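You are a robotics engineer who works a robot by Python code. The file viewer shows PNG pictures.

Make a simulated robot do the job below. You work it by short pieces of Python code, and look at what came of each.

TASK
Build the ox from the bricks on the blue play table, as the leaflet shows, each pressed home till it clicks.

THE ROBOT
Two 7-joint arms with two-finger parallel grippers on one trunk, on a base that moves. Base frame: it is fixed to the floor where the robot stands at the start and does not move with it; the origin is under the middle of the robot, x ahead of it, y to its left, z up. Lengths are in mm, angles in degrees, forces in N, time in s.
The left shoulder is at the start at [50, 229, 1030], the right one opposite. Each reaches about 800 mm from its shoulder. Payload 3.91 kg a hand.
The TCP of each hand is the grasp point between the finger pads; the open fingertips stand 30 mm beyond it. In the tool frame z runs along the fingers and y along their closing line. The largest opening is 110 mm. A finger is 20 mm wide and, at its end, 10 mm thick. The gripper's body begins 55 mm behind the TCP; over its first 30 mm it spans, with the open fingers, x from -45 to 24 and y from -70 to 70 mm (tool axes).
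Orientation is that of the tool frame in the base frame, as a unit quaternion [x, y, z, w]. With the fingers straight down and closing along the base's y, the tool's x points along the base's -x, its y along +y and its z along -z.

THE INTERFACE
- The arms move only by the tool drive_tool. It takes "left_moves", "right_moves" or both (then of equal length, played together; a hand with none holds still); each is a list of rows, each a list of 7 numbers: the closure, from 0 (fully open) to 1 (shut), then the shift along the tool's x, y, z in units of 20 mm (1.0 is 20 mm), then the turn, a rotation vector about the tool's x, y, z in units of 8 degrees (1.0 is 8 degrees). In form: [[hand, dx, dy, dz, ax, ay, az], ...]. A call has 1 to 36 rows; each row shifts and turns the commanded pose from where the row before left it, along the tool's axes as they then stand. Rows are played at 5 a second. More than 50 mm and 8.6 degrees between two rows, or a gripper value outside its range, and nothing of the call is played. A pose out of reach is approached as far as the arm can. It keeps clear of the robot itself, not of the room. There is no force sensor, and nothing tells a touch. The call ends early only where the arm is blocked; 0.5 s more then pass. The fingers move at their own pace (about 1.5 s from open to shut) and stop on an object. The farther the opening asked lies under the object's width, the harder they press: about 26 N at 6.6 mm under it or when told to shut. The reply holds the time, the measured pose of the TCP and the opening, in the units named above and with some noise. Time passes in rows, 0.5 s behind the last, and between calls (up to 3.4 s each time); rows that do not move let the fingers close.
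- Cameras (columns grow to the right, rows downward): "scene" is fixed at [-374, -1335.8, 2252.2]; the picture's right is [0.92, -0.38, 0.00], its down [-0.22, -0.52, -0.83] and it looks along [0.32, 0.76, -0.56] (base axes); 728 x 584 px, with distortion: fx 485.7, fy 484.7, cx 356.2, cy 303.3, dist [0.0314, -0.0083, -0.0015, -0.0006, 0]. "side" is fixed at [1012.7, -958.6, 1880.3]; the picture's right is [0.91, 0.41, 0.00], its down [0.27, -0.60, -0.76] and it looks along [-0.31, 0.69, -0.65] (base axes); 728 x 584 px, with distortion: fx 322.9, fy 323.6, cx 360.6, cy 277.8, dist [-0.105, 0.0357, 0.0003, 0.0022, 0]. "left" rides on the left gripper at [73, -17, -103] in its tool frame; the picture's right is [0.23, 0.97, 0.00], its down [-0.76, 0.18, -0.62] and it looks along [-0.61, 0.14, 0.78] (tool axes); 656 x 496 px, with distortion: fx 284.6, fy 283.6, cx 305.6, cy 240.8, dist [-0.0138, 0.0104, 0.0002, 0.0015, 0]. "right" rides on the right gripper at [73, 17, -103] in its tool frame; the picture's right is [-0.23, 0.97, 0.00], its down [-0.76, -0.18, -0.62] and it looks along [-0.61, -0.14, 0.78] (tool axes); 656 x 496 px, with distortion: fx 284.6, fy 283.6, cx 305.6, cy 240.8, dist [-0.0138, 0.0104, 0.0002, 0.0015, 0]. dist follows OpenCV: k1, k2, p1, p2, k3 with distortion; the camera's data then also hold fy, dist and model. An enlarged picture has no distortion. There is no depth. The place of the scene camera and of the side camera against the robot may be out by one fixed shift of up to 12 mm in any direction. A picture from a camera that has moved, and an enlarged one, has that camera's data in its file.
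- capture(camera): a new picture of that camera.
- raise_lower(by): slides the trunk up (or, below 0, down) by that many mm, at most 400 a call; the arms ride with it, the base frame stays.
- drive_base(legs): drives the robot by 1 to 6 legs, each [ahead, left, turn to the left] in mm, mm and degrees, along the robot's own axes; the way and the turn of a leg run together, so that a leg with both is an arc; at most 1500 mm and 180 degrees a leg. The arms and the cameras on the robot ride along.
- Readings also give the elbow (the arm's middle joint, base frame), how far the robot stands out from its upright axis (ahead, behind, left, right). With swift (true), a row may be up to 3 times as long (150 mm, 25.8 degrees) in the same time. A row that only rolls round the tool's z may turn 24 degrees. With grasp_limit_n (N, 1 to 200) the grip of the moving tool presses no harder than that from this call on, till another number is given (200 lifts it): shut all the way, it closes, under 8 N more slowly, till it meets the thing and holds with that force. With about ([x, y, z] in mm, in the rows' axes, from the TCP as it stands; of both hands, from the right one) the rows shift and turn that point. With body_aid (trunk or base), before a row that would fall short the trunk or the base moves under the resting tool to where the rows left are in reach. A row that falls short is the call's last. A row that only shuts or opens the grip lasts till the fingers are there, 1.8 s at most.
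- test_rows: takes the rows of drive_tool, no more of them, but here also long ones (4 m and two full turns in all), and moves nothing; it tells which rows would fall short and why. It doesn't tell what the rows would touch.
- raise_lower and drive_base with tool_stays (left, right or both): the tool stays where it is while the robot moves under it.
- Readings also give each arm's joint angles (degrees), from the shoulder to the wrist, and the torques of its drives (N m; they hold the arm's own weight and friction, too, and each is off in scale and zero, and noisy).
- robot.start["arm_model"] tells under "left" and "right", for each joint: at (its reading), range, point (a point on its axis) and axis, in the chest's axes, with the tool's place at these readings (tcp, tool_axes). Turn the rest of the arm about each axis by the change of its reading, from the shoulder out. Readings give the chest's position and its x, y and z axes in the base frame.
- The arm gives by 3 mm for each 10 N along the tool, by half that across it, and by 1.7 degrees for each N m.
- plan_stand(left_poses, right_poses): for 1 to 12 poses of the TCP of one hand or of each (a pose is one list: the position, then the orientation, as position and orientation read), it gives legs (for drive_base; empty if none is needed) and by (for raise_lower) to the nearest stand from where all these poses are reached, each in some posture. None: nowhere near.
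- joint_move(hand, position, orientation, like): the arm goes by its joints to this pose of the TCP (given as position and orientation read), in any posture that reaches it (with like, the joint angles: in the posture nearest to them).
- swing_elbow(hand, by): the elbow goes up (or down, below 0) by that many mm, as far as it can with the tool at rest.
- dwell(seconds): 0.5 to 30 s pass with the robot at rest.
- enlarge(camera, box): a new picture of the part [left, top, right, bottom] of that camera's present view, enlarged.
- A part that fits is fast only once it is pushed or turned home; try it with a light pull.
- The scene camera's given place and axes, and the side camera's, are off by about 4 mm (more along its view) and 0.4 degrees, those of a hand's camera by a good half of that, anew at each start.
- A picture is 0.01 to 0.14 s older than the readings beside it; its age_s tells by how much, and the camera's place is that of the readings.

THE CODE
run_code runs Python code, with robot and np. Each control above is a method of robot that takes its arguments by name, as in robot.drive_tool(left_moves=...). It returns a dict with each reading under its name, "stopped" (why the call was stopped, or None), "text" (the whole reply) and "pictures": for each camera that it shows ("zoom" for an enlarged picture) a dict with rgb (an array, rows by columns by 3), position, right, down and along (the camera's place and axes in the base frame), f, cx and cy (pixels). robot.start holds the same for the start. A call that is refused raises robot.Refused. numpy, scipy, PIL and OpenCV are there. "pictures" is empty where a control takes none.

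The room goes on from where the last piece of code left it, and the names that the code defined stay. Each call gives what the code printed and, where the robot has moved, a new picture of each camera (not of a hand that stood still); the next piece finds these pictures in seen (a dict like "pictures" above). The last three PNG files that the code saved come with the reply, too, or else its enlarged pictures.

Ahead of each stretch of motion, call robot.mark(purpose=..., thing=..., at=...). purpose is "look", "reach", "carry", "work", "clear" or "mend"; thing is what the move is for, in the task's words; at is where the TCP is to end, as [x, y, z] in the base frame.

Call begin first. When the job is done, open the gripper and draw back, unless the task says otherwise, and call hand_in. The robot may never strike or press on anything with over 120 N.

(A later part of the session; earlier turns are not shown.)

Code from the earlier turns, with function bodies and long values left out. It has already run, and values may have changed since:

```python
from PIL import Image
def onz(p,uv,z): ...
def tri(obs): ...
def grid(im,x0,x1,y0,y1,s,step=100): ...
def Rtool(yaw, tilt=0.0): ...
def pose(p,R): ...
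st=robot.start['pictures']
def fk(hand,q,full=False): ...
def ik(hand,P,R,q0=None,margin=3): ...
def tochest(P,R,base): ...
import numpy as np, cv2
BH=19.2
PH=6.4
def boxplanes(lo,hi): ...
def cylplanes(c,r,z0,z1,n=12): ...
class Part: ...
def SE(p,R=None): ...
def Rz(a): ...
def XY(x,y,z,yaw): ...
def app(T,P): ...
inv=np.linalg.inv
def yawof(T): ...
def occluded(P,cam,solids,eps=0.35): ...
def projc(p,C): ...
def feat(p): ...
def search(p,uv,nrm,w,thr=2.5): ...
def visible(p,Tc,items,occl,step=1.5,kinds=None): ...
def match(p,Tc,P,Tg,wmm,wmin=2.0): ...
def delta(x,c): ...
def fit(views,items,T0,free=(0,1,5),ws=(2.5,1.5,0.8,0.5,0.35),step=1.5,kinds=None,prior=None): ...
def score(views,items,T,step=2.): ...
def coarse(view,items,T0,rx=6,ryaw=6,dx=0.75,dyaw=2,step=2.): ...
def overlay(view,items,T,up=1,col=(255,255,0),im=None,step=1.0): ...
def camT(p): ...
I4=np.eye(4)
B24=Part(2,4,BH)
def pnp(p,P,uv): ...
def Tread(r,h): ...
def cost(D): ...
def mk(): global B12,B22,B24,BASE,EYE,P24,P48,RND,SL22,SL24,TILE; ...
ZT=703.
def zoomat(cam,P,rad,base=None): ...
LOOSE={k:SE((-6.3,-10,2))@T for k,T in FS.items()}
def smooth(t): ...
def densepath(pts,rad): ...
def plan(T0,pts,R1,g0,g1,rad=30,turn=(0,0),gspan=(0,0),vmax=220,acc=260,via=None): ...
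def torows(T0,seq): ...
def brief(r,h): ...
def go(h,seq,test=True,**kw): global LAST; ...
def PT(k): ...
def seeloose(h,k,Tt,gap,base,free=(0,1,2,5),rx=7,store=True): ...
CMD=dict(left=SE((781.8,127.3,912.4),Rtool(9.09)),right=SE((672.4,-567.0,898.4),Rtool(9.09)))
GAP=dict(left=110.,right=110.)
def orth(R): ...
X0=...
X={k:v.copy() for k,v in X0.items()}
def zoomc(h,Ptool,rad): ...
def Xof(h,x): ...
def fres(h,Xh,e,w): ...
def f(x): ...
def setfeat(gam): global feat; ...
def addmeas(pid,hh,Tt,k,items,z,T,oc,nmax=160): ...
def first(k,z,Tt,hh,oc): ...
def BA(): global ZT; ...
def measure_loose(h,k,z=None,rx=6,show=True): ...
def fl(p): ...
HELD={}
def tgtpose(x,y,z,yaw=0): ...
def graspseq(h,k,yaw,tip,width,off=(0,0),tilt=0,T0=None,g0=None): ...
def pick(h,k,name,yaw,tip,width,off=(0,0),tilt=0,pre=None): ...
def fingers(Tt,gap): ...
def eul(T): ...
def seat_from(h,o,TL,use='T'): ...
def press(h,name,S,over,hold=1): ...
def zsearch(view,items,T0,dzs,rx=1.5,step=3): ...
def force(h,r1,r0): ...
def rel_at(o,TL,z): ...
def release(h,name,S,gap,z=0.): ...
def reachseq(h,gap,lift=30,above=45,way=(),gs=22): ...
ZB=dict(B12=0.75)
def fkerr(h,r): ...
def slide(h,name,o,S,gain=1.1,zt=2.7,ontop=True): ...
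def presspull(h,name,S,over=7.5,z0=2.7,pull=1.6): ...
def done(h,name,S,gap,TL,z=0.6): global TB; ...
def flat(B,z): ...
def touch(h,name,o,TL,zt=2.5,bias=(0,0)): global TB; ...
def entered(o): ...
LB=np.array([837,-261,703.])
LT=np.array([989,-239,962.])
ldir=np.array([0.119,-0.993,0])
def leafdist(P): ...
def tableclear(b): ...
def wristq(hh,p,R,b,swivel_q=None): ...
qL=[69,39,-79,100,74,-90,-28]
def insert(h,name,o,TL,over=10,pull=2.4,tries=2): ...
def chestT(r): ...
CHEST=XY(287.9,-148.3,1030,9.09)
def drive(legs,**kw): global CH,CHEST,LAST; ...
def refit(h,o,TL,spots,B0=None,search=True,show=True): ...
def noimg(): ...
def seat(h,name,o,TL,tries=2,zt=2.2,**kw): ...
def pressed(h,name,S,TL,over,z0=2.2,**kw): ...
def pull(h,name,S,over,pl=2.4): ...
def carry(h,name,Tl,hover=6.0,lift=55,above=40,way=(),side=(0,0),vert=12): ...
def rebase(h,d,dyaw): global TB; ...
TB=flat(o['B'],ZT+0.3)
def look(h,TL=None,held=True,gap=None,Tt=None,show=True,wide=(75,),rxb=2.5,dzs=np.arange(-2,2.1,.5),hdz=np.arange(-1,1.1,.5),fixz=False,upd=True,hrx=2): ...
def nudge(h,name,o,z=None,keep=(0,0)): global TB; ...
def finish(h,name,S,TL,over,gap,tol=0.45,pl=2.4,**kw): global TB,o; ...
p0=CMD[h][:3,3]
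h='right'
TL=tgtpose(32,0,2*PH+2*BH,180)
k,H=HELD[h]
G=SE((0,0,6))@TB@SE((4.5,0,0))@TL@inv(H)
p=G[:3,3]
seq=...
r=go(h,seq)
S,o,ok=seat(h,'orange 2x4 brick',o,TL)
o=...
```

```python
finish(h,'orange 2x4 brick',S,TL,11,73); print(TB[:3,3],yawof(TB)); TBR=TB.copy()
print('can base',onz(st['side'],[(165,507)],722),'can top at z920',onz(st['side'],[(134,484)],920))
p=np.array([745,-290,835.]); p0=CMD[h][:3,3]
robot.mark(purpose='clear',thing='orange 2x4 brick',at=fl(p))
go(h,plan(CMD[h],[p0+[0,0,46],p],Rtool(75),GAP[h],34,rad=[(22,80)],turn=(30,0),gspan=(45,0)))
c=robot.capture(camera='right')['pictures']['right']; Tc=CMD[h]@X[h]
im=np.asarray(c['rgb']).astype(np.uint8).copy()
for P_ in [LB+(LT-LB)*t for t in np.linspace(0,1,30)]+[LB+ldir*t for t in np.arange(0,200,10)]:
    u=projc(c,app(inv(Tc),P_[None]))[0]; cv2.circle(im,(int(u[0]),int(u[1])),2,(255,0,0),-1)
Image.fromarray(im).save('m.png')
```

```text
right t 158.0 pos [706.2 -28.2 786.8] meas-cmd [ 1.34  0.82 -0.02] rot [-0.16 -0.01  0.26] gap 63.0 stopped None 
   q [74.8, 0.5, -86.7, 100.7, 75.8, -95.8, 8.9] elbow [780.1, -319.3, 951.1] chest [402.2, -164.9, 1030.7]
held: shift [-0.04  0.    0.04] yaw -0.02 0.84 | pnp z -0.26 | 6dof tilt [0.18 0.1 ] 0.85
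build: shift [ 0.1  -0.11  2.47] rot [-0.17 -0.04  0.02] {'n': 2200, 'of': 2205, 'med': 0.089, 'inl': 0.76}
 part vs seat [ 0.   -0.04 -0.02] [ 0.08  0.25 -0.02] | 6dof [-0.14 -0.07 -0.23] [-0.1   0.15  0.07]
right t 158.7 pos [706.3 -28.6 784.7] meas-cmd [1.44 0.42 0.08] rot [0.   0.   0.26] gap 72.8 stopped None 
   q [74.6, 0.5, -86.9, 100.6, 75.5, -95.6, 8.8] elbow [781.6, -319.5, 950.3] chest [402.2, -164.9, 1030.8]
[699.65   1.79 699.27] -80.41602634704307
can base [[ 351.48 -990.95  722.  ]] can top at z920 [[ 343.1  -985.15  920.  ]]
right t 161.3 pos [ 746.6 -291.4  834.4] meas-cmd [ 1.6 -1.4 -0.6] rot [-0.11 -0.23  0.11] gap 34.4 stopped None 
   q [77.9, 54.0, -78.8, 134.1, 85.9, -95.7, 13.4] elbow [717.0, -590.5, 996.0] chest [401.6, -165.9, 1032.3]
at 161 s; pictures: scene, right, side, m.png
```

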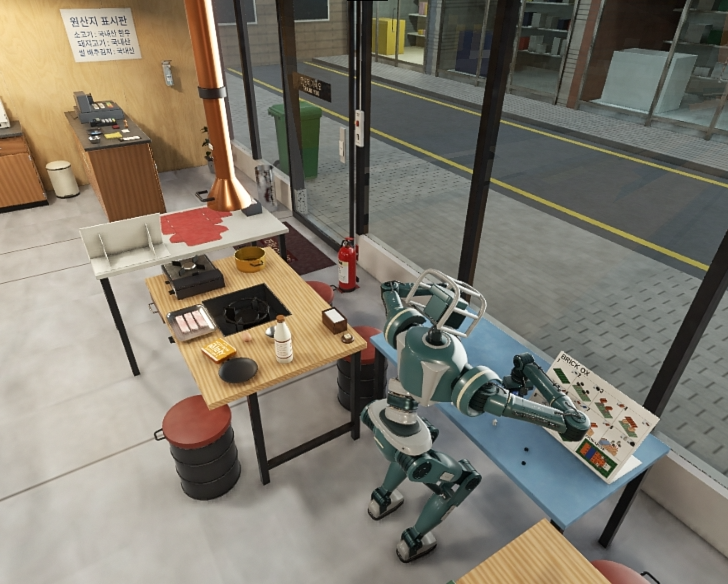

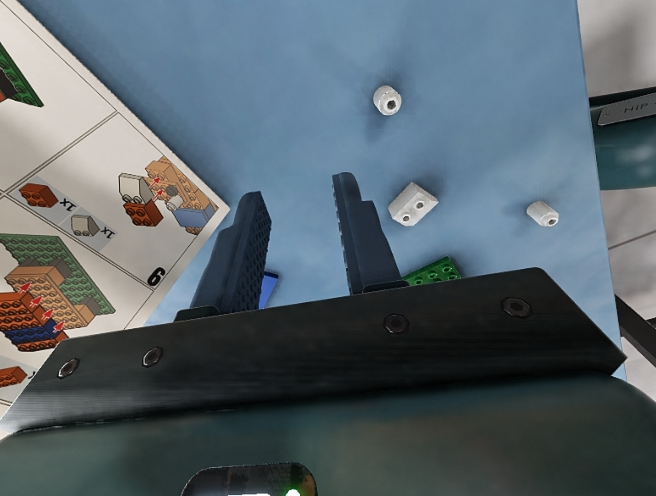

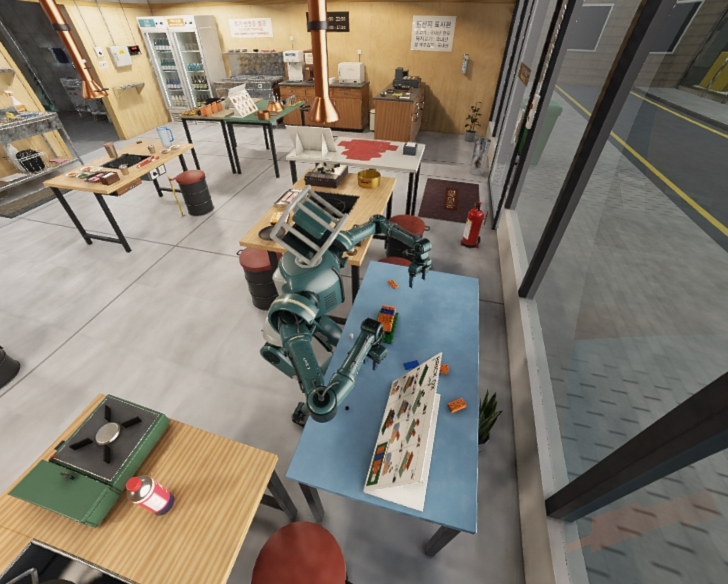

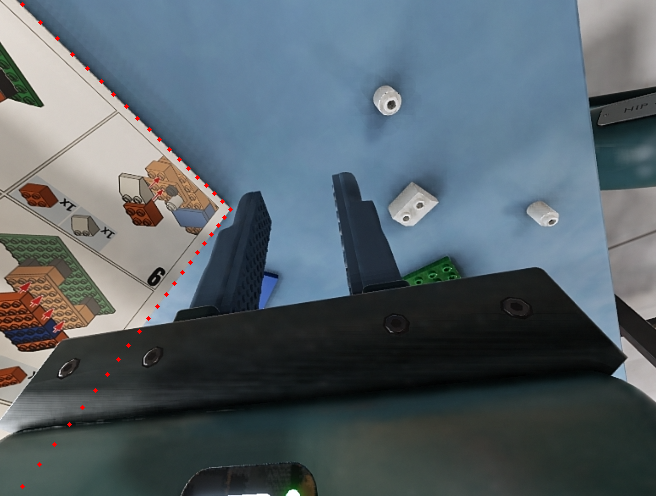

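```python
h='left'; TB=XY(700.3,2.0,ZT+0.1,-80.0)
def pre(G):
    p=G[:3,3]
    return plan(CMD[h],[p+[-15,25,85],p+[0,0,50],p],G[:3,:3],GAP[h],80,rad=[(100,20),(20,30)],turn=(0,70),gspan=(0,50))
def pre(G):
    p=G[:3,3]
    return plan(CMD[h],[p+[0,0,85],p],G[:3,:3],GAP[h],80,rad=[(110,60)],turn=(0,70),gspan=(0,50))
r=pick(h,'tile','blue 2x4 tile',yawof(LOOSE['tile']),1.0,63.6,pre=pre)
assert 60<r['left_finger_gap']<65
TL=tgtpose(-32,0,2*PH+3*BH,0); ZB['TILE']=0.4
r=carry(h,'blue 2x4 tile',TL,lift=105,above=34); r0=r
o=look(h,TL,rxb=3)
```

```text
left t 165.3 pos [ 877.7 -153.9  730.7] meas-cmd [-2.1   0.36  0.53] rot [ 0.16 -0.2   0.24] gap 62.9 stopped None 
   q [73.1, -0.1, -86.7, 68.8, 73.1, -86.8, 8.9] elbow [710.9, 98.3, 942.8] chest [400.6, -165.9, 1032.2]
left t 168.6 pos [693.6  34.2 807. ] meas-cmd [-1.14  0.69  0.33] rot [-0.16 -0.01  0.02] gap 62.9 stopped None 
   q [74.2, 47.8, -80.5, 132.5, 80.4, -95.3, -5.8] elbow [591.3, 316.7, 970.6] chest [401.3, -166.4, 1029.6]
held: shift [ 1.24 -0.24 -0.73] yaw 0.17 0.91 | pnp z -1.13 | 6dof tilt [-0.24  0.58] 0.97
build: shift [ 0.18  0.24 -0.69] rot [-0.32  0.31 -0.26] {'n': 2366, 'of': 2422, 'med': 0.093, 'inl': 0.73}
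 part vs seat [ 0.64 -1.05  5.78] [ 0.32 -0.32  0.43] | 6dof [ 0.62 -0.98  5.68] [0.08 0.26 0.33]
at 169 s; pictures: scene, left, side, m.png
```

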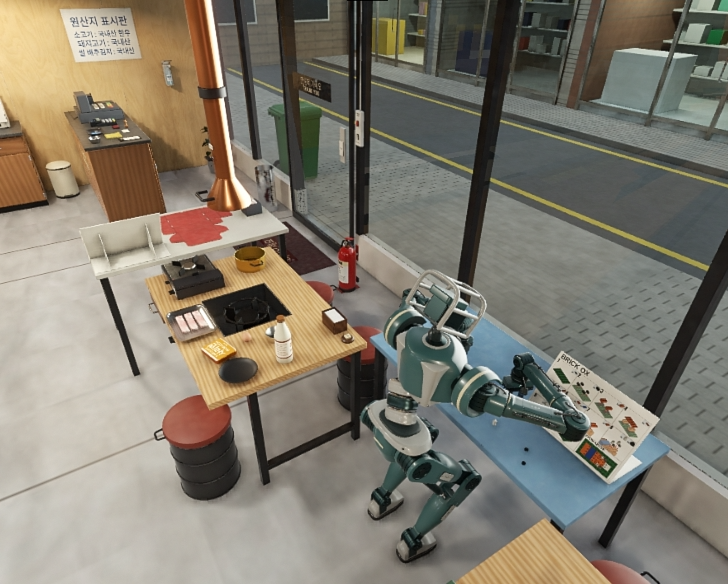

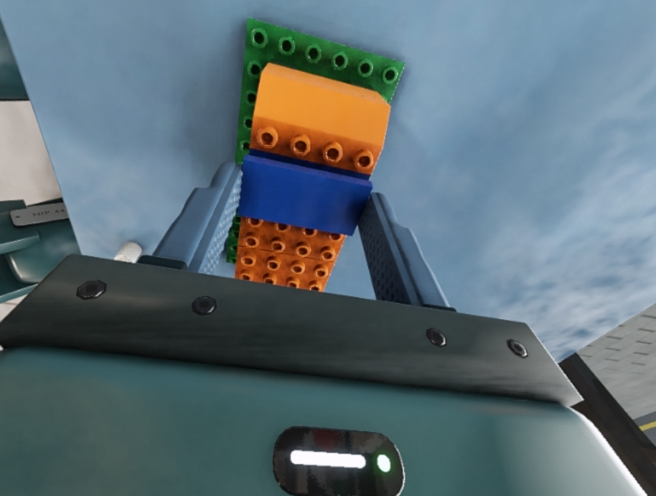

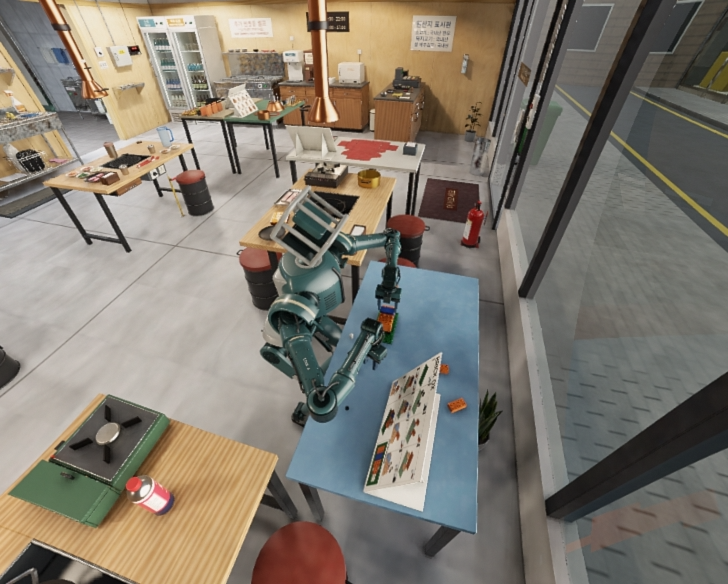

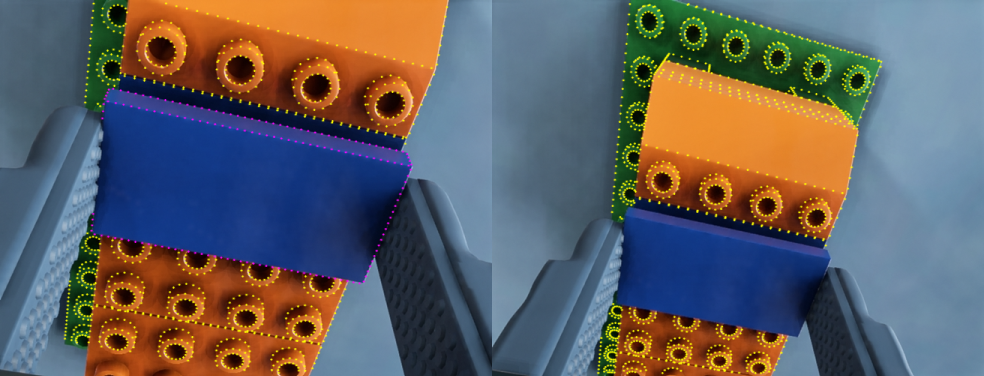

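```python
ZB['TILE']=0.65; o=look(h,TL,rxb=3,show=False)
S,o,ok=seat(h,'blue 2x4 tile',o,TL); print(ok)
if ok: o=pressed(h,'blue 2x4 tile',S,TL,10.5)
```

```text
held: shift [-0.08 -0.08  0.21] yaw 0.02 0.86 | pnp z -0.44 | 6dof tilt [-0.18  0.53] 0.97
build: shift [ 0.18  0.24 -0.68] rot [-0.33  0.31 -0.26] {'n': 2346, 'of': 2402, 'med': 0.094, 'inl': 0.72}
 part vs seat [ 0.56 -1.13  5.98] [ 0.32 -0.31  0.44] | 6dof [ 0.65 -0.97  5.64] [0.15 0.22 0.37]
left t 169.9 pos [694.6  34.  804.3] meas-cmd [-1.17 -0.25  1.41] rot [-0.25  0.06  0.06] gap 62.9 stopped None 
   q [73.8, 47.9, -80.7, 132.3, 79.9, -95.1, -6.5] elbow [595.4, 314.5, 973.6] chest [401.1, -166.5, 1029.7]
held: shift [-0.   -0.02  0.  ] yaw -0.00 0.77 | pnp z -0.67 | 6dof tilt [-0.21  0.61] 0.96
build: shift [-0.08  0.31 -1.16] rot [-0.02  0.01  0.08] {'n': 2401, 'of': 2447, 'med': 0.087, 'inl': 0.73}
 part vs seat [ 0.09 -0.29  3.36] [ 0.34 -0.32 -0.08] | 6dof [ 0.18 -0.13  3.  ] [ 0.13  0.29 -0.17]
True
left t 171.2 pos [693.9  34.6 800.4] meas-cmd [-1.87  0.35 10.21] rot [-0.48 -0.04  0.15] gap 63.3 stopped None 
   q [73.2, 47.9, -81.0, 132.2, 78.9, -94.7, -6.7] elbow [592.2, 317.4, 969.3] chest [401.5, -166.1, 1029.6]
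force [  2.25  -1.68 -19.71]
held: shift [-1.37 -0.81  2.31] yaw 0.21 0.63 | pnp z 1.66 | 6dof tilt [-0.1   1.96] 0.94
build: shift [-0.14 -0.    0.45] rot [-0.24  0.03  0.07] {'n': 2252, 'of': 2274, 'med': 0.088, 'inl': 0.73}
 part vs seat [-1.25 -1.06  1.83] [ 0.57 -0.34  0.14] | 6dof [-1.81 -1.31  2.62] [0.46 1.62 0.15]
at 171 s; pictures: scene, left, side, m.png
```

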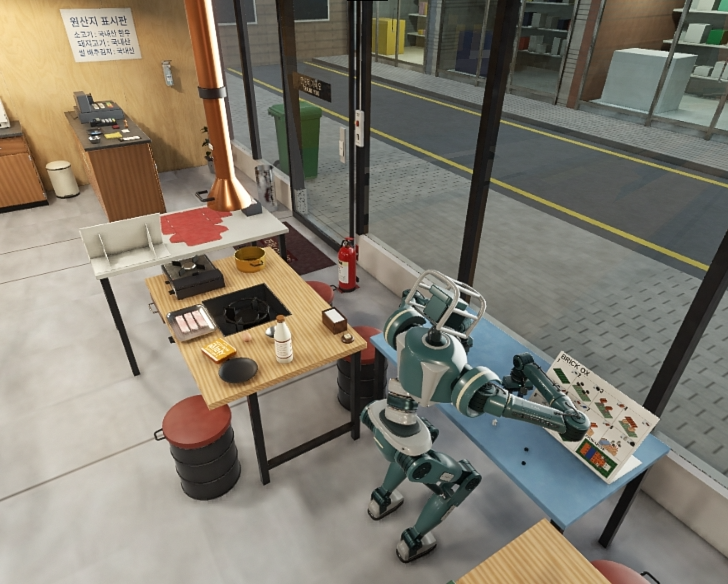

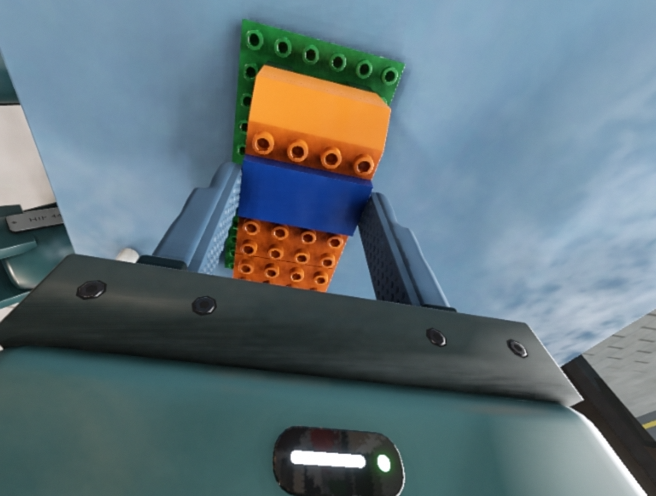

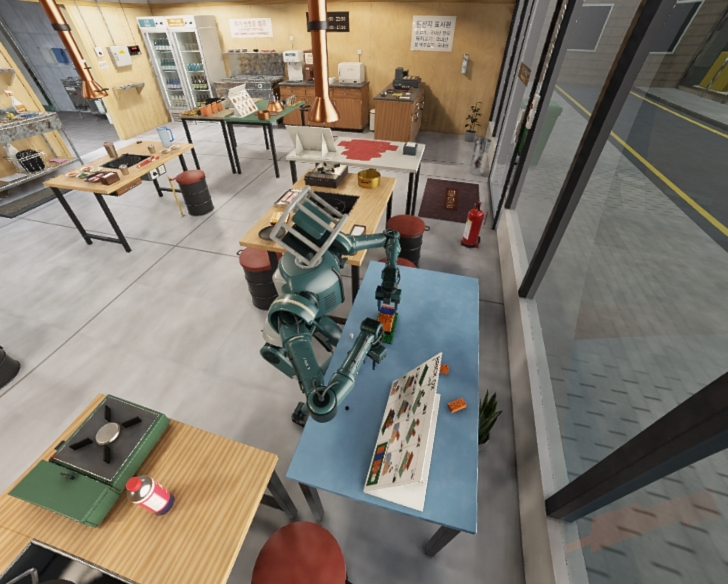

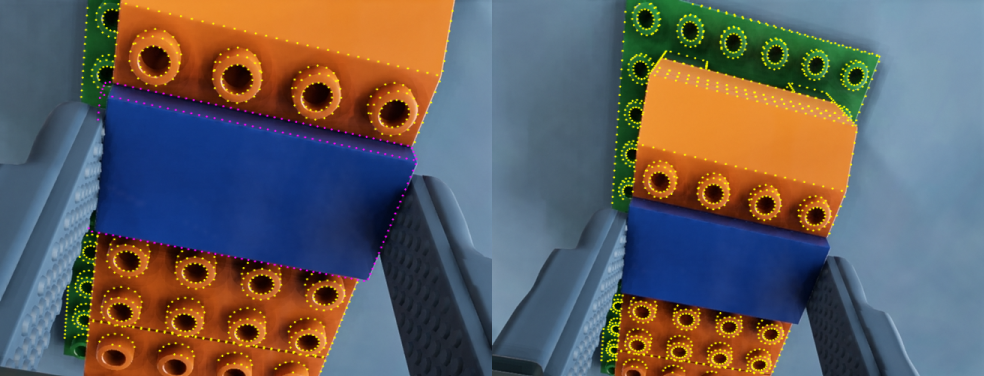

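```python
def zscan(h,o,q,TL,zs=np.arange(-0.6,4.3,0.3),show=True,z=None):
    v=o['v1'] if z is None else (z,)+o['v1'][1:]; out=[]
    for dz in zs:
        T=o['B']@SE((0,0,dz))@TL; P,Tg,K=visible(v[0],v[1],[(q,T)],v[2],1.0); uv,n,ok,g,sc=match(v[0],v[1],P,Tg,0.3)
        r=((uv-projc(v[0],app(inv(v[1]),P)))*n).sum(1)/sc; out.append((ok*np.exp(-0.5*(r/0.15)**2)*np.minimum(g,15)/15).mean())
    print({round(float(a),1):round(float(b),2) for a,b in zip(zs,out)}); best=zs[int(np.argmax(out))]
    if show: Image.fromarray(overlay(v,[(q,I4)],o['B']@SE((0,0,best))@TL,1,col=(255,0,255),step=2)).save('m.png')
    return best
zscan(h,o,TILE,TL)
T,i=fit([o['v1']],[(TILE,I4)],o['B']@TL,free=(0,1,2,5),ws=(0.5,0.4,0.3),step=1); print((inv(o['B']@TL)@T)[:3,3],i)
```

```text
{-0.6: 0.56, -0.3: 0.68, 0.0: 0.7, 0.3: 0.51, 0.6: 0.31, 0.9: 0.21, 1.2: 0.19, 1.5: 0.24, 1.8: 0.28, 2.1: 0.28, 2.4: 0.29, 2.7: 0.3, 3.0: 0.3, 3.3: 0.25, 3.6: 0.23, 3.9: 0.22, 4.2: 0.24}
[ 0.21 -0.06 -0.43] {'n': 236, 'of': 249, 'med': 0.043, 'inl': 0.78}
at 171 s; pictures: m.png
```

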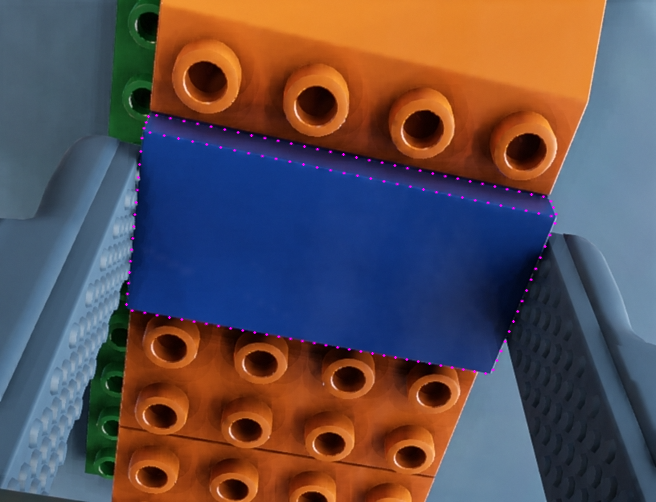

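```python
HELD[h]=('tile',inv(S)@o['B']@TL)
pull(h,'blue 2x4 tile',S,10.5)
o=look(h,TL,dzs=np.arange(-2,3.6,.5),show=False,hrx=0.5,hdz=[0]); zb=zscan(h,o,TILE,TL,show=False); assert zb<0.4
TB=flat(o['B'],ZT+0.1); done(h,'blue 2x4 tile',S,73,TL,z=0.2); print(TB[:3,3],yawof(TB))
GP=np.array([(x,y,z) for x in(-50,-25,0,24,40) for y in np.linspace(-78,78,9) for z in(-120,-100,-80,-55) if not(x==40 and z>-90)])
def clearance(hh,T,b,q0):
    q,e,W=wristq(hh,T[:3,3],T[:3,:3],b,q0); fa=W[3]+np.linspace(0,1,30)[:,None]*(W[5]-W[3]); wr=app(T,[(0,0,z) for z in np.linspace(-190,-120,8)])
    cam=app(T,[X0[hh][:3,3]])
    return q,e,[round(float(v)) for v in(leafdist(app(T,GP)).min(),leafdist(fa).min()-48,leafdist(wr).min()-55,leafdist(cam).min()-30)],W
C=(405,-270,-5,0); TILT=35
def tiltgrasp(k,yaw,tilt,low,shift):
    R=Rtool(yaw,tilt); T=LOOSE[k]; f=Rz(yaw)[:,0]
    return SE(np.r_[T[:2,3],ZT+low+10*np.sin(np.radians(tilt))]+f*shift-R[:,2]*30,R)
G5=tiltgrasp('O5',yawof(LOOSE['O5']),TILT,6.5,4); print(G5[:3,3])
for d in ([0,0,0],[0,0,27],[-10,40,30],[-25,90,36],[-80,160,60],[-150,220,90]):
    q,e,c,W=clearance('left',SE(d)@G5,C,[70,20,-75,50,72,-55,-10]); print(d,round(e,1),q.round(0),c,W[3].round(0))
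```

```text
left t 172.3 pos [694.7  35.5 804.2] meas-cmd [-1.07  1.25  1.11] rot [-0.25  0.06 -0.01] gap 62.9 stopped None 
   q [73.6, 47.8, -80.7, 132.3, 79.7, -95.2, -6.5] elbow [591.1, 314.4, 971.5] chest [401.8, -164.7, 1028.9]
held: shift [-1.03 -0.81  1.44] yaw -0.08 0.68 | pnp z 0.81 | 6dof tilt [0.39 1.62] 0.91
build: shift [-0.17 -0.05  3.01] rot [-0.25  0.03  0.08] {'n': 2220, 'of': 2246, 'med': 0.085, 'inl': 0.76}
 part vs seat [-1.02 -0.79  1.28] [ 0.01 -0.   -0.09] | 6dof [-1.83 -1.31  2.62] [0.4  1.62 0.12]
{-0.6: 0.54, -0.3: 0.7, 0.0: 0.72, 0.3: 0.48, 0.6: 0.28, 0.9: 0.2, 1.2: 0.19, 1.5: 0.22, 1.8: 0.23, 2.1: 0.26, 2.4: 0.29, 2.7: 0.31, 3.0: 0.29, 3.3: 0.22, 3.6: 0.2, 3.9: 0.22, 4.2: 0.22}
left t 173.0 pos [694.2  33.4 801.8] meas-cmd [-1.57 -0.85  0.91] rot [-0.25  0.06  0.06] gap 73.0 stopped None 
   q [73.4, 47.8, -80.8, 132.2, 79.4, -95.0, -6.6] elbow [593.6, 314.6, 968.1] chest [401.8, -164.7, 1029.1]
[700.51   2.   699.27] -80.18113539630882
[1086.62 -253.55  735.98]
[0, 0, 0] 0.0 [ 69.  16. -73.  51.  73. -50.  -9.] [53, 37, 30, 88] [764.  -6. 925.]
[0, 0, 27] 0.0 [ 71.  17. -73.  54.  73. -53.  -7.] [39, 28, 21, 76] [767.   1. 937.]
[-10, 40, 30] 0.0 [ 70.  25. -72.  62.  74. -54.  -7.] [42, 61, 52, 99] [757.  41. 935.]
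[-25, 90, 36] 0.0 [ 68.  34. -71.  70.  76. -55.  -8.] [53, 107, 90, 137] [739.  87. 936.]
[-80, 160, 60] 0.0 [ 66.  51. -70.  89.  79. -56.  -6.] [93, 182, 144, 199] [689. 164. 952.]
[-150, 220, 90] 0.0 [ 66.  69. -69. 106.  84. -55.  -6.] [161, 262, 214, 270] [620. 225. 983.]
at 173 s; pictures: scene, left, side, m.png
```

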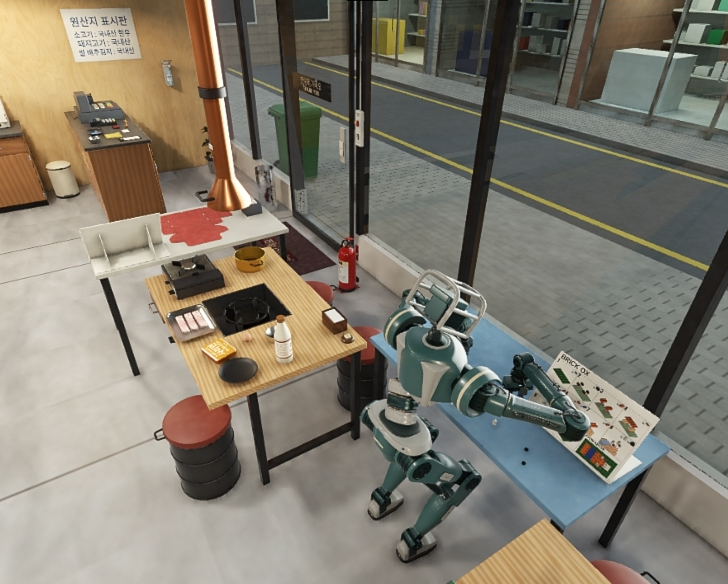

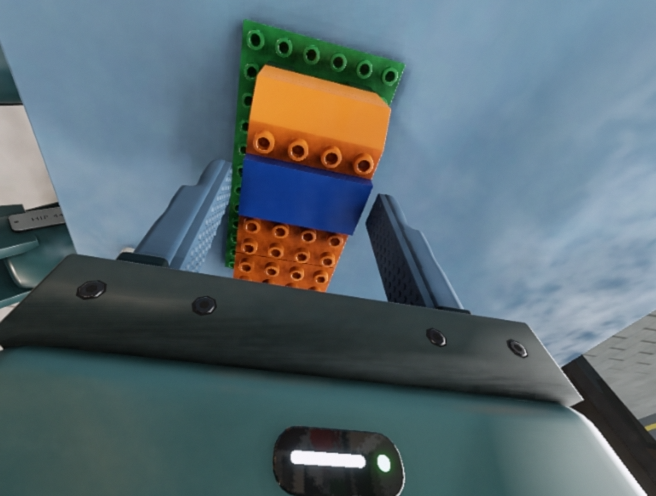

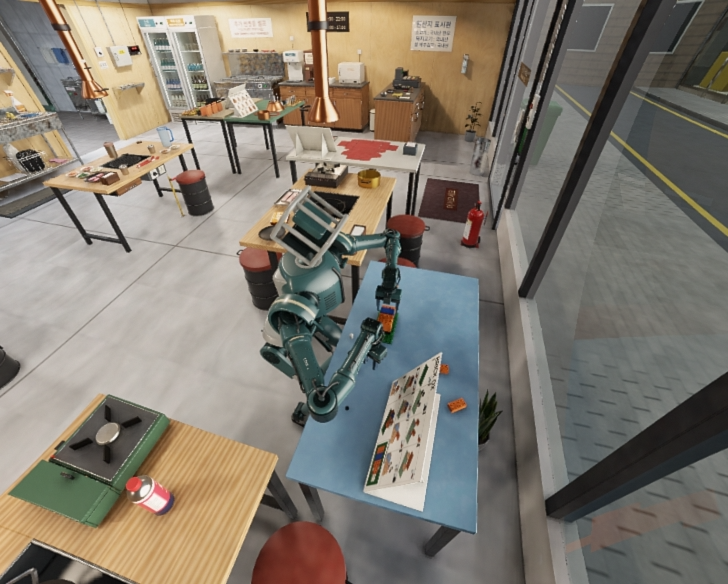

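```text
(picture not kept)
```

```python
Cn=XY(405,-270,1030,-5); PC=SE((-150,220,90))@G5; PB=CHEST@inv(Cn)@PC; p=PB[:3,3]; p0=CMD[h][:3,3]; print(p)
robot.mark(purpose='reach',thing='orange 2x4 brick behind the leaflet',at=fl(G5[:3,3]))
go(h,plan(CMD[h],[p0+[0,0,42],p],PB[:3,:3],GAP[h],84,rad=[(24,80)],turn=(26,0),gspan=(15,0)))
r=drive([[0,-104,-14]]); print(CMD['left'][:3,3],CMD['right'][:3,3],r['left_elbow'],r['right_elbow'])
```

```text
[858.88 193.1  825.98]
left t 175.9 pos [857.6 193.  826.5] meas-cmd [-1.28 -0.1   0.52] rot [-0.16  0.24 -0.01] gap 82.8 stopped None 
   q [64.2, 68.9, -67.6, 106.5, 83.8, -56.1, -5.4] elbow [485.2, 364.9, 982.6] chest [401.2, -164.4, 1031.3]
{'stopped': None, 'time': 177.7, 'chest position': [406.5, -269.2, 1030.8], 'chest axes': [[0.9965, -0.0834, 0.0], [0.0834, 0.9965, 0.0001], [0.0, -0.0001, 1.0]], 'left_position': [935.1, -30.8, 826.3], 'right_position': [710.0, -474.0, 833.7], 'robot x, y, heading': [408.9, -271.4, -4.7]}
[[ 406.5  -269.2  1030.8 ]
 [ 404.37 -269.26 1030.32]
 [ 403.37 -268.5  1031.66]
 [ 405.73 -270.78 1028.7 ]
 [ 404.18 -268.15 1028.5 ]]
[935.56 -30.72 825.98] [ 709.1 -472.4  835. ] [615.0, 228.7, 981.7] [612.5, -754.4, 994.9]
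at 178 s; pictures: scene, right, left, side
```

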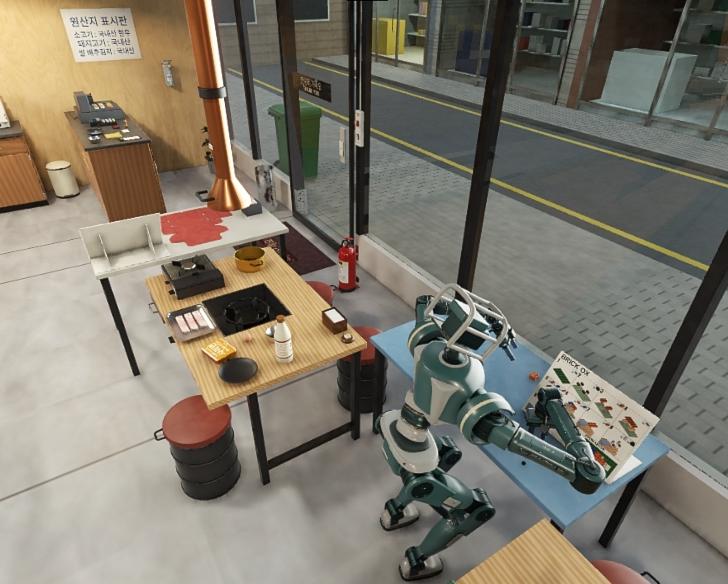

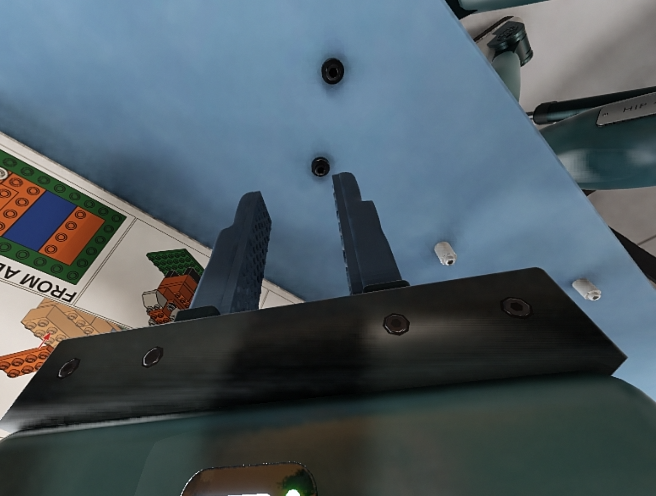

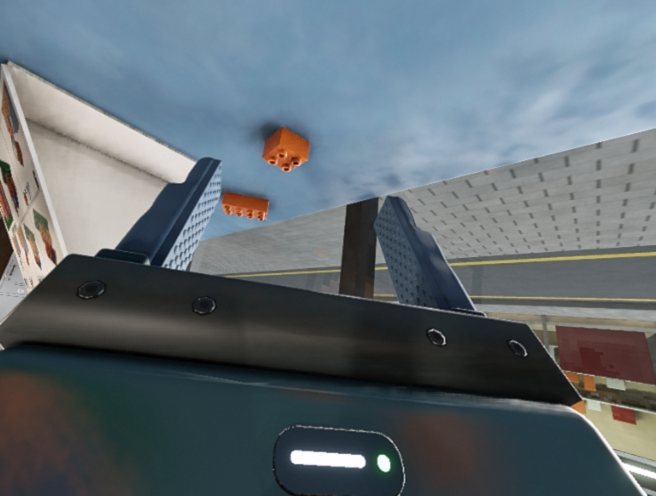

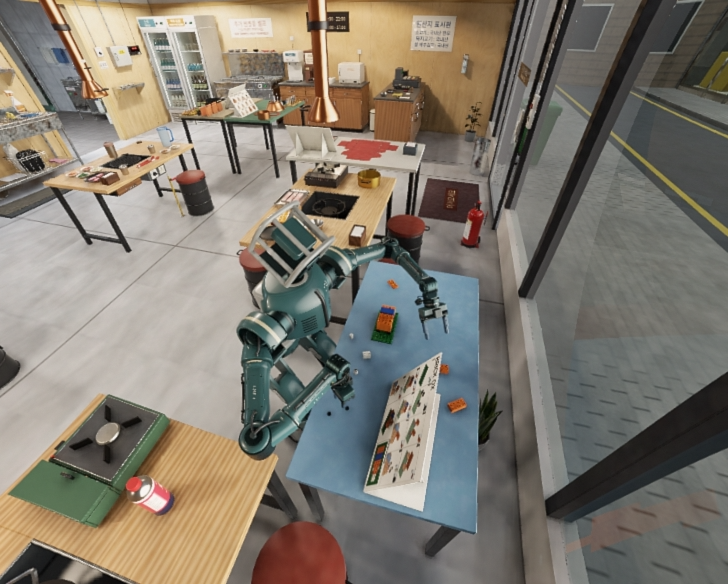

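```python
T,v=measure_loose('left','O5',show=False); T,v=measure_loose('left','b22',show=False)
T,v=measure_loose('right','e1',show=False); T,v=measure_loose('right','e2',show=False)
z=robot.enlarge(camera='side',box=[370,245,480,345])['pictures']['zoom']; im=np.asarray(z['rgb']).astype(np.uint8).copy()
Ts=CMD['left']; off=np.array([5.5,8,2.])
for P_ in list(app(Ts,GP))+list(app(Ts,[(0,0,-190),(0,0,0),(0,42,30),(0,-42,30)])):
    u=projc(z,app(inv(camT(z)),(P_+off)[None]))[0]; cv2.circle(im,(int(u[0]),int(u[1])),1,(255,255,0),-1)
z2=robot.enlarge(camera='left',box=[0,50,300,277])['pictures']['zoom']
Image.fromarray(np.hstack([im[:502],np.asarray(z2['rgb']).astype(np.uint8)[:502]])).save('m.png')
c=dict(st['left']); Tc=CMD['left']@X['left']; c.update(position=Tc[:3,3],right=Tc[:3,0],down=Tc[:3,1],along=Tc[:3,2])
print(onz(c,[(8,63),(196,160),(168,183),(28,120)],703))
```

```text
O5 [1094.89 -261.25  699.17] -44.68 {'n': 485, 'of': 509, 'med': 0.142, 'inl': 0.49} moved [-1.02  1.68] | free z [1098.85 -265.76  696.96] {'n': 502, 'of': 508, 'med': 0.103, 'inl': 0.69}
b22 [1012.13 -122.45  699.17] 18.31 {'n': 293, 'of': 310, 'med': 0.085, 'inl': 0.68} moved [ 0.35 -0.63] | free z [1013.99 -124.44  697.41] {'n': 306, 'of': 310, 'med': 0.058, 'inl': 0.87}
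e1 [ 715.77 -441.56  699.17] 0.0 {'n': 129, 'of': 130, 'med': 0.069, 'inl': 0.78} moved [ 0.26 -1.18] | free z [ 716.03 -441.18  698.08] {'n': 129, 'of': 130, 'med': 0.053, 'inl': 0.82}
e2 [ 663.72 -490.08  699.17] 0.0 {'n': 127, 'of': 127, 'med': 0.043, 'inl': 0.9} moved [-0.1  -1.02] | free z [ 663.73 -490.06  698.93] {'n': 127, 'of': 127, 'med': 0.038, 'inl': 0.93}
[[ 839.91 -261.77  703.  ]
 [ 990.07 -235.69  703.  ]
 [1009.72 -327.07  703.  ]
 [ 867.58 -344.56  703.  ]]
at 178 s; pictures: m.png
```

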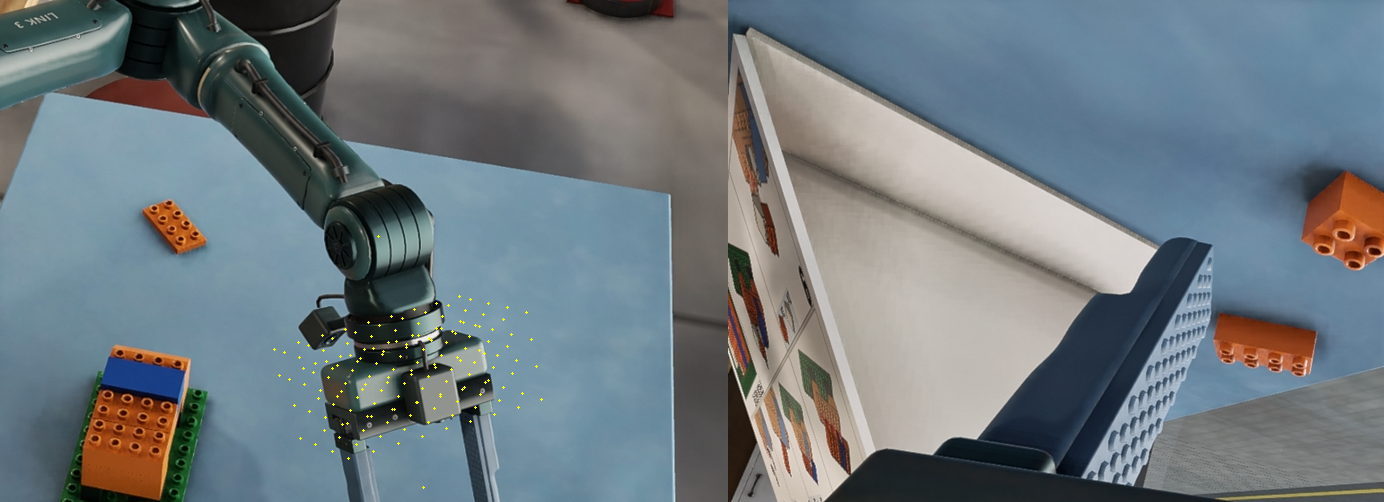

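```python
h='left'; LOOSE['O5']=XY(1095.9,-262.5,ZT,-45.0); LOOSE['b22']=XY(1012.0,-122.3,ZT,18.2)
G5=tiltgrasp('O5',-45.0,TILT,6.5,4); g=G5[:3,3]
seq=plan(CMD[h],[g+[-35,105,42],g+[-8,34,28]],G5[:3,:3],GAP[h],82,rad=[(110,60)],vmax=170)
Cb=(CHEST[0,3],CHEST[1,3],yawof(CHEST),0)
print(np.min([clearance(h,T,Cb,[70,20,-75,50,72,-55,-10])[2] for T,_ in seq],0))
robot.mark(purpose='reach',thing='orange 2x4 brick behind the leaflet',at=fl(g))
r=go(h,seq+[seq[-1]])
T,v=measure_loose('left','O5')
Tz,i=fit([v],[(B24,I4)],T,free=range(6),ws=(0.8,0.5,0.4,0.3)); print(Tz[:3,3],eul(inv(T)@Tz),i)
q=r['left_joint angles']
for d in ([0,0,0],[0,0,22],[-3,12,27]):
    print(clearance(h,SE(d)@G5,Cb,q)[2])
```

```text
[41 56 48 96]
left t 180.3 pos [1078.6 -219.   765.1] meas-cmd [0.04 0.16 1.12] rot [-0.25 -0.16  0.25] gap 82.8 stopped None 
   q [69.6, 23.3, -72.7, 61.0, 72.9, -53.5, -6.5] elbow [759.4, 34.4, 935.9] chest [406.5, -269.5, 1031.3]
O5 [1096.55 -263.41  699.17] -44.43 {'n': 429, 'of': 461, 'med': 0.104, 'inl': 0.6} moved [ 0.65 -0.91] | free z [1097.96 -264.74  698.14] {'n': 454, 'of': 463, 'med': 0.083, 'inl': 0.76}
[1097.78 -264.69  698.19] [-0.29  0.16 -0.43] {'n': 455, 'of': 463, 'med': 0.065, 'inl': 0.75}
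[53, 37, 30, 87]
[41, 30, 22, 78]
[40, 37, 30, 82]
at 180 s; pictures: scene, left, side, m.png
```

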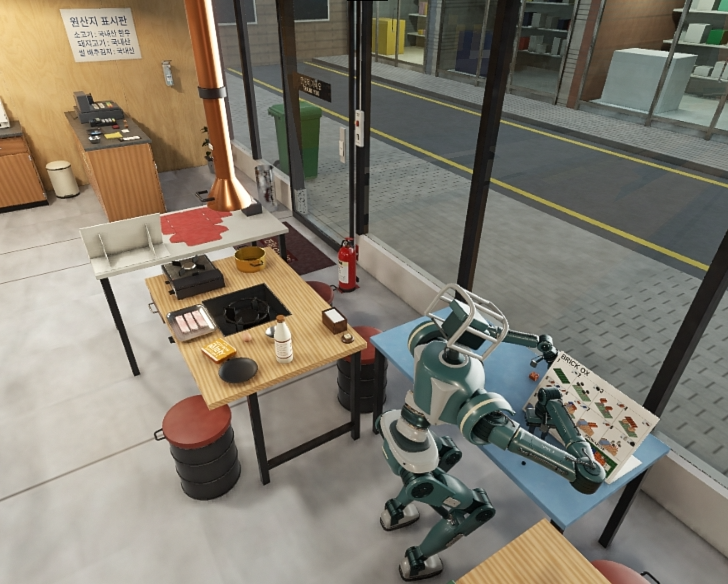

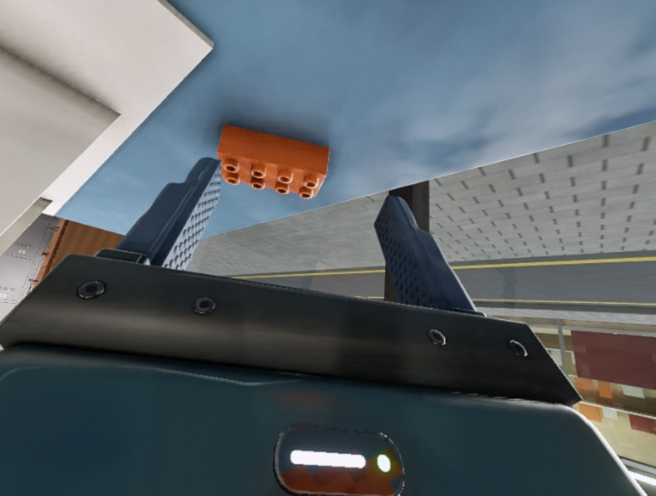

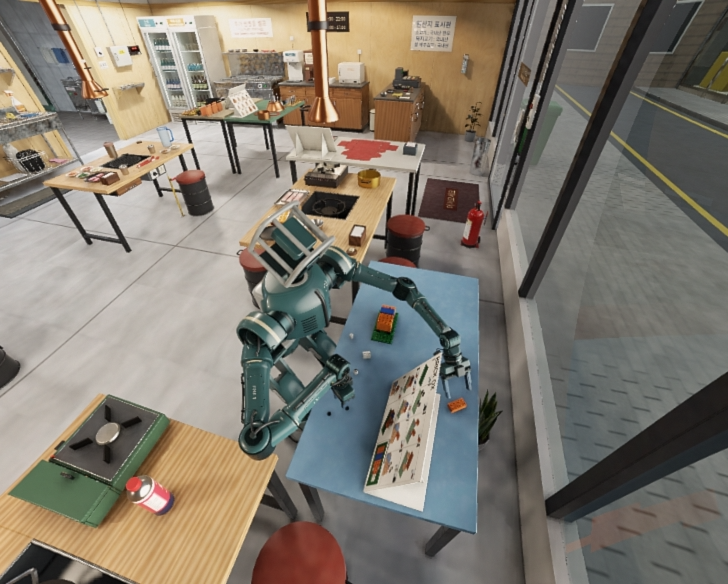

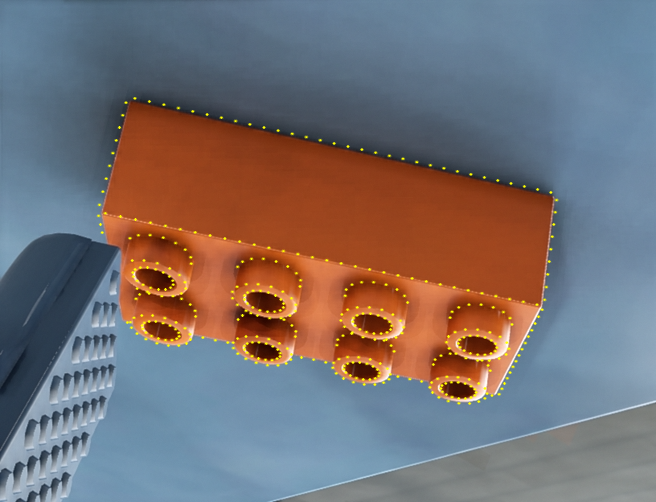

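```python
LOOSE['O5']=XY(1097.6,-264.5,ZT,-44.8); G5=SE((0,0,-0.8))@tiltgrasp('O5',-44.8,TILT,6.5,4); g=G5[:3,3]
seq=plan(CMD[h],[g+[0,0,24],g],G5[:3,:3],GAP[h],GAP[h],rad=[(18,14)],acc=200)
robot.mark(purpose='reach',thing='orange 2x4 brick behind the leaflet',at=fl(g))
r=go(h,seq+[(G5,GAP[h]),(G5,54.6)]); assert 60<r['left_finger_gap']<65
HELD[h]=('O5',inv(G5)@SE((0,0,-0.8))@LOOSE['O5'])
p=np.array([900,-55,855.])
seq=plan(CMD[h],[g+[0,0,16],g+[-30,115,48],p],Rtool(-22,TILT),GAP[h],GAP[h],rad=[(12,25),(70,90)],turn=(110,0),vmax=190)
print(np.min([clearance(h,T,Cb,q)[2] for T,_ in seq],0))
Hh=HELD[h][1]; cs=np.array([(x,y,0) for x in(-16,16) for y in(-32,0,32)])
print('brick bottom over the 2x2:',[round(app(T@Hh,cs)[:,2].min()-ZT) for T,_ in seq if np.linalg.norm((T@Hh)[:2,3]-LOOSE['b22'][:2,3])<75])
robot.mark(purpose='carry',thing='orange 2x4 brick',at=fl(p))
r=go(h,seq)
```

```text
left t 182.8 pos [1087.7 -255.6  736.8] meas-cmd [-0.53 -0.41  1.62] rot [-0.26 -0.13  0.02] gap 62.5 stopped None 
   q [68.4, 14.8, -72.8, 50.4, 71.5, -50.4, -8.4] elbow [763.5, -7.6, 926.9] chest [406.5, -269.5, 1031.3]
[42 34 27 84]
brick bottom over the 2x2: [47, 60, 73, 87, 100]
left t 185.6 pos [898.  -54.2 856.8] meas-cmd [-2.   0.8  1.8] rot [ 0.03 -0.21 -0.  ] gap 62.5 stopped None 
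   q [65.7, 69.1, -66.4, 123.5, 62.1, -66.7, 38.7] elbow [618.1, 228.1, 985.3] chest [406.4, -269.5, 1031.0]
at 186 s; pictures: scene, left, side
```

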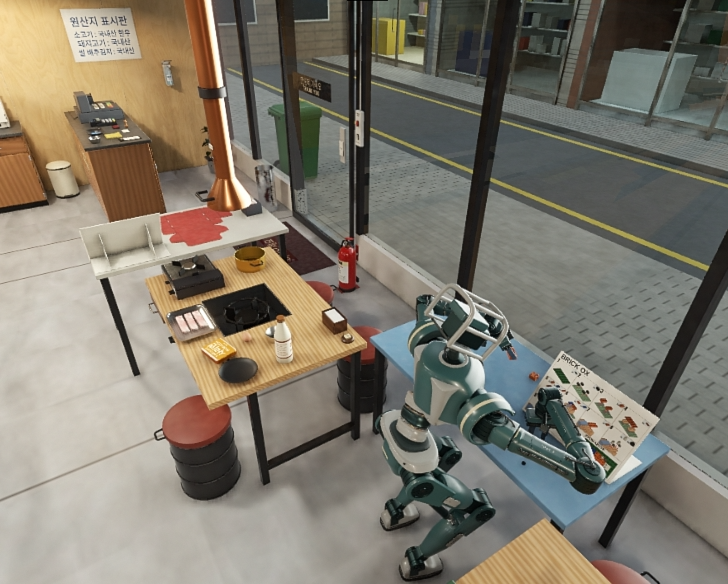

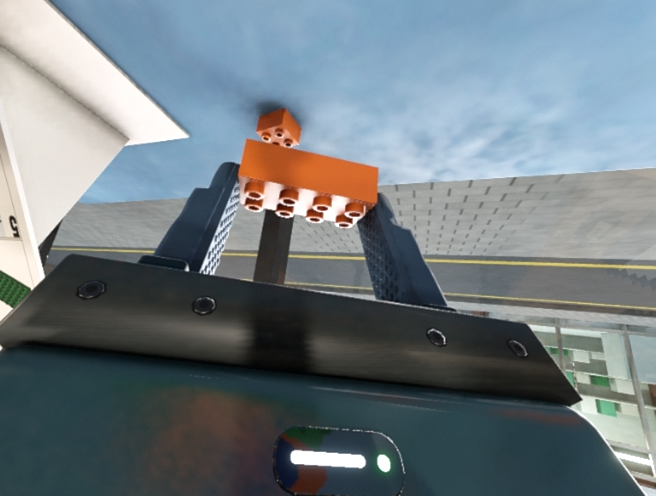

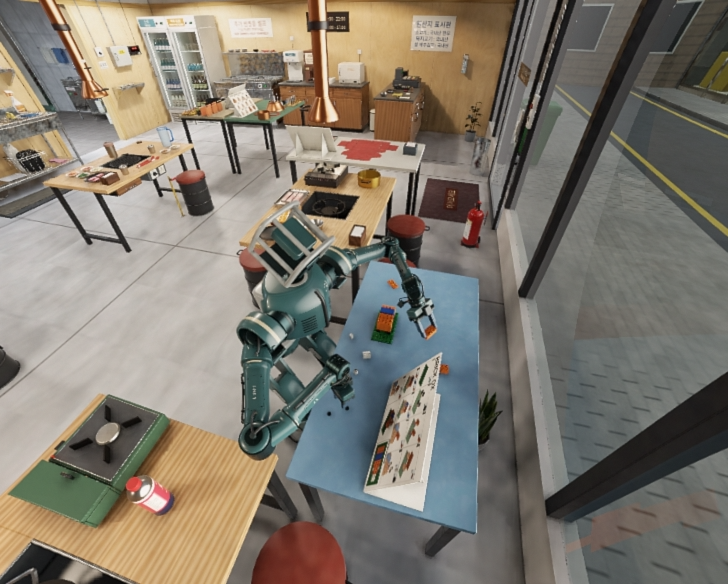

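```python
A2=(298,-190,12,0); yb=yawof(TB); qR=[70,20,-83,100,72,-92,0]
for hh,n,p_,R in [('left','neck',app(TB,[[32,0,82]])[0],Rtool(yb+90,35)),('left','p24',LOOSE['p24'][:3,3],Rtool(-128.9)),('left','p24put',app(TB,[[32,0,91]])[0],Rtool(yb)),
    ('right','e2',LOOSE['e2'][:3,3],Rtool(55)),('right','e1',LOOSE['e1'][:3,3],Rtool(100)),('right','w1',LOOSE['w1'][:3,3]+[0,0,7],Rtool(100)),('right','w2',LOOSE['w2'][:3,3],Rtool(100)),
    ('right','eyeF',app(TB,[[40,24,97]])[0],Rtool(145)),('right','hornN',app(TB,[[24,-24,103]])[0],Rtool(100)),('right','b22',LOOSE['b22'][:3,3]+[0,0,10],Rtool(18,30)),('right','wsl',LOOSE['wsl'][:3,3],Rtool(119))]:
    q,e,W=wristq(hh,p_-R[:,2]*30,R,A2,qL if hh=='left' else qR); print(n,round(e,1),q.round(0))
robot.mark(purpose='carry',thing='orange 2x4 brick',at=fl(app(TB,[[32,0,113]])[0]))
r=drive([[-102,86,16.8]]); print(CMD['left'][:3,3],CMD['right'][:3,3])
TL=tgtpose(32,0,2*PH+3*BH,90)
k,H=HELD[h]; G=SE((0,0,8))@TB@TL@inv(H); p=G[:3,3]; print(p,yawof(G@SE((0,0,0),Rtool(0,35).T)))
ZB['B24']=0.15
```

```text
neck 0.0 [  60.   31.  -75.  128.   33. -101.   81.]
p24 0.0 [  68.   72.  -84.   98.   81.  -77. -114.]
p24put 0.0 [ 76.  27. -77. 102.  79. -99. -19.]
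e2 0.0 [ 64.  90. -89. 128.  74. -71.  -2.]
e1 0.0 [ 65.  76. -85. 120.  75. -77. -43.]
w1 0.0 [ 66.  15. -89. 117.  67. -95.  12.]
w2 0.0 [ 66.  50. -86. 123.  70. -87. -15.]
eyeF 0.0 [ 81.   2. -81.  78.  80. -96. -58.]
hornN 0.0 [  79.    0.  -79.   86.   78. -100.   -5.]
b22 0.0 [ 72.   7. -78.  42.  55. -58.  34.]
wsl 0.0 [ 70.  30. -88. 110.  71. -88. -27.]
{'stopped': None, 'time': 187.2, 'chest position': [298.7, -189.6, 1032.6], 'chest axes': [[0.9775, 0.2109, 0.0002], [-0.2109, 0.9775, -0.0001], [-0.0002, 0.0, 1.0]], 'left_position': [707.4, 159.7, 855.7], 'right_position': [648.2, -296.0, 834.7], 'robot x, y, heading': [296.8, -192.6, 12.1]}
[[ 298.7  -189.6  1032.6 ]
 [ 296.24 -189.6  1030.7 ]
 [ 294.72 -188.25 1030.94]
 [ 297.88 -190.37 1029.7 ]
 [ 296.72 -190.43 1027.5 ]]
[708.01 159.65 855.  ] [ 647.17 -295.28  835.  ]
[692.95 -31.78 814.48] 9.818864603691182
at 187 s; pictures: scene, right, left, side
```

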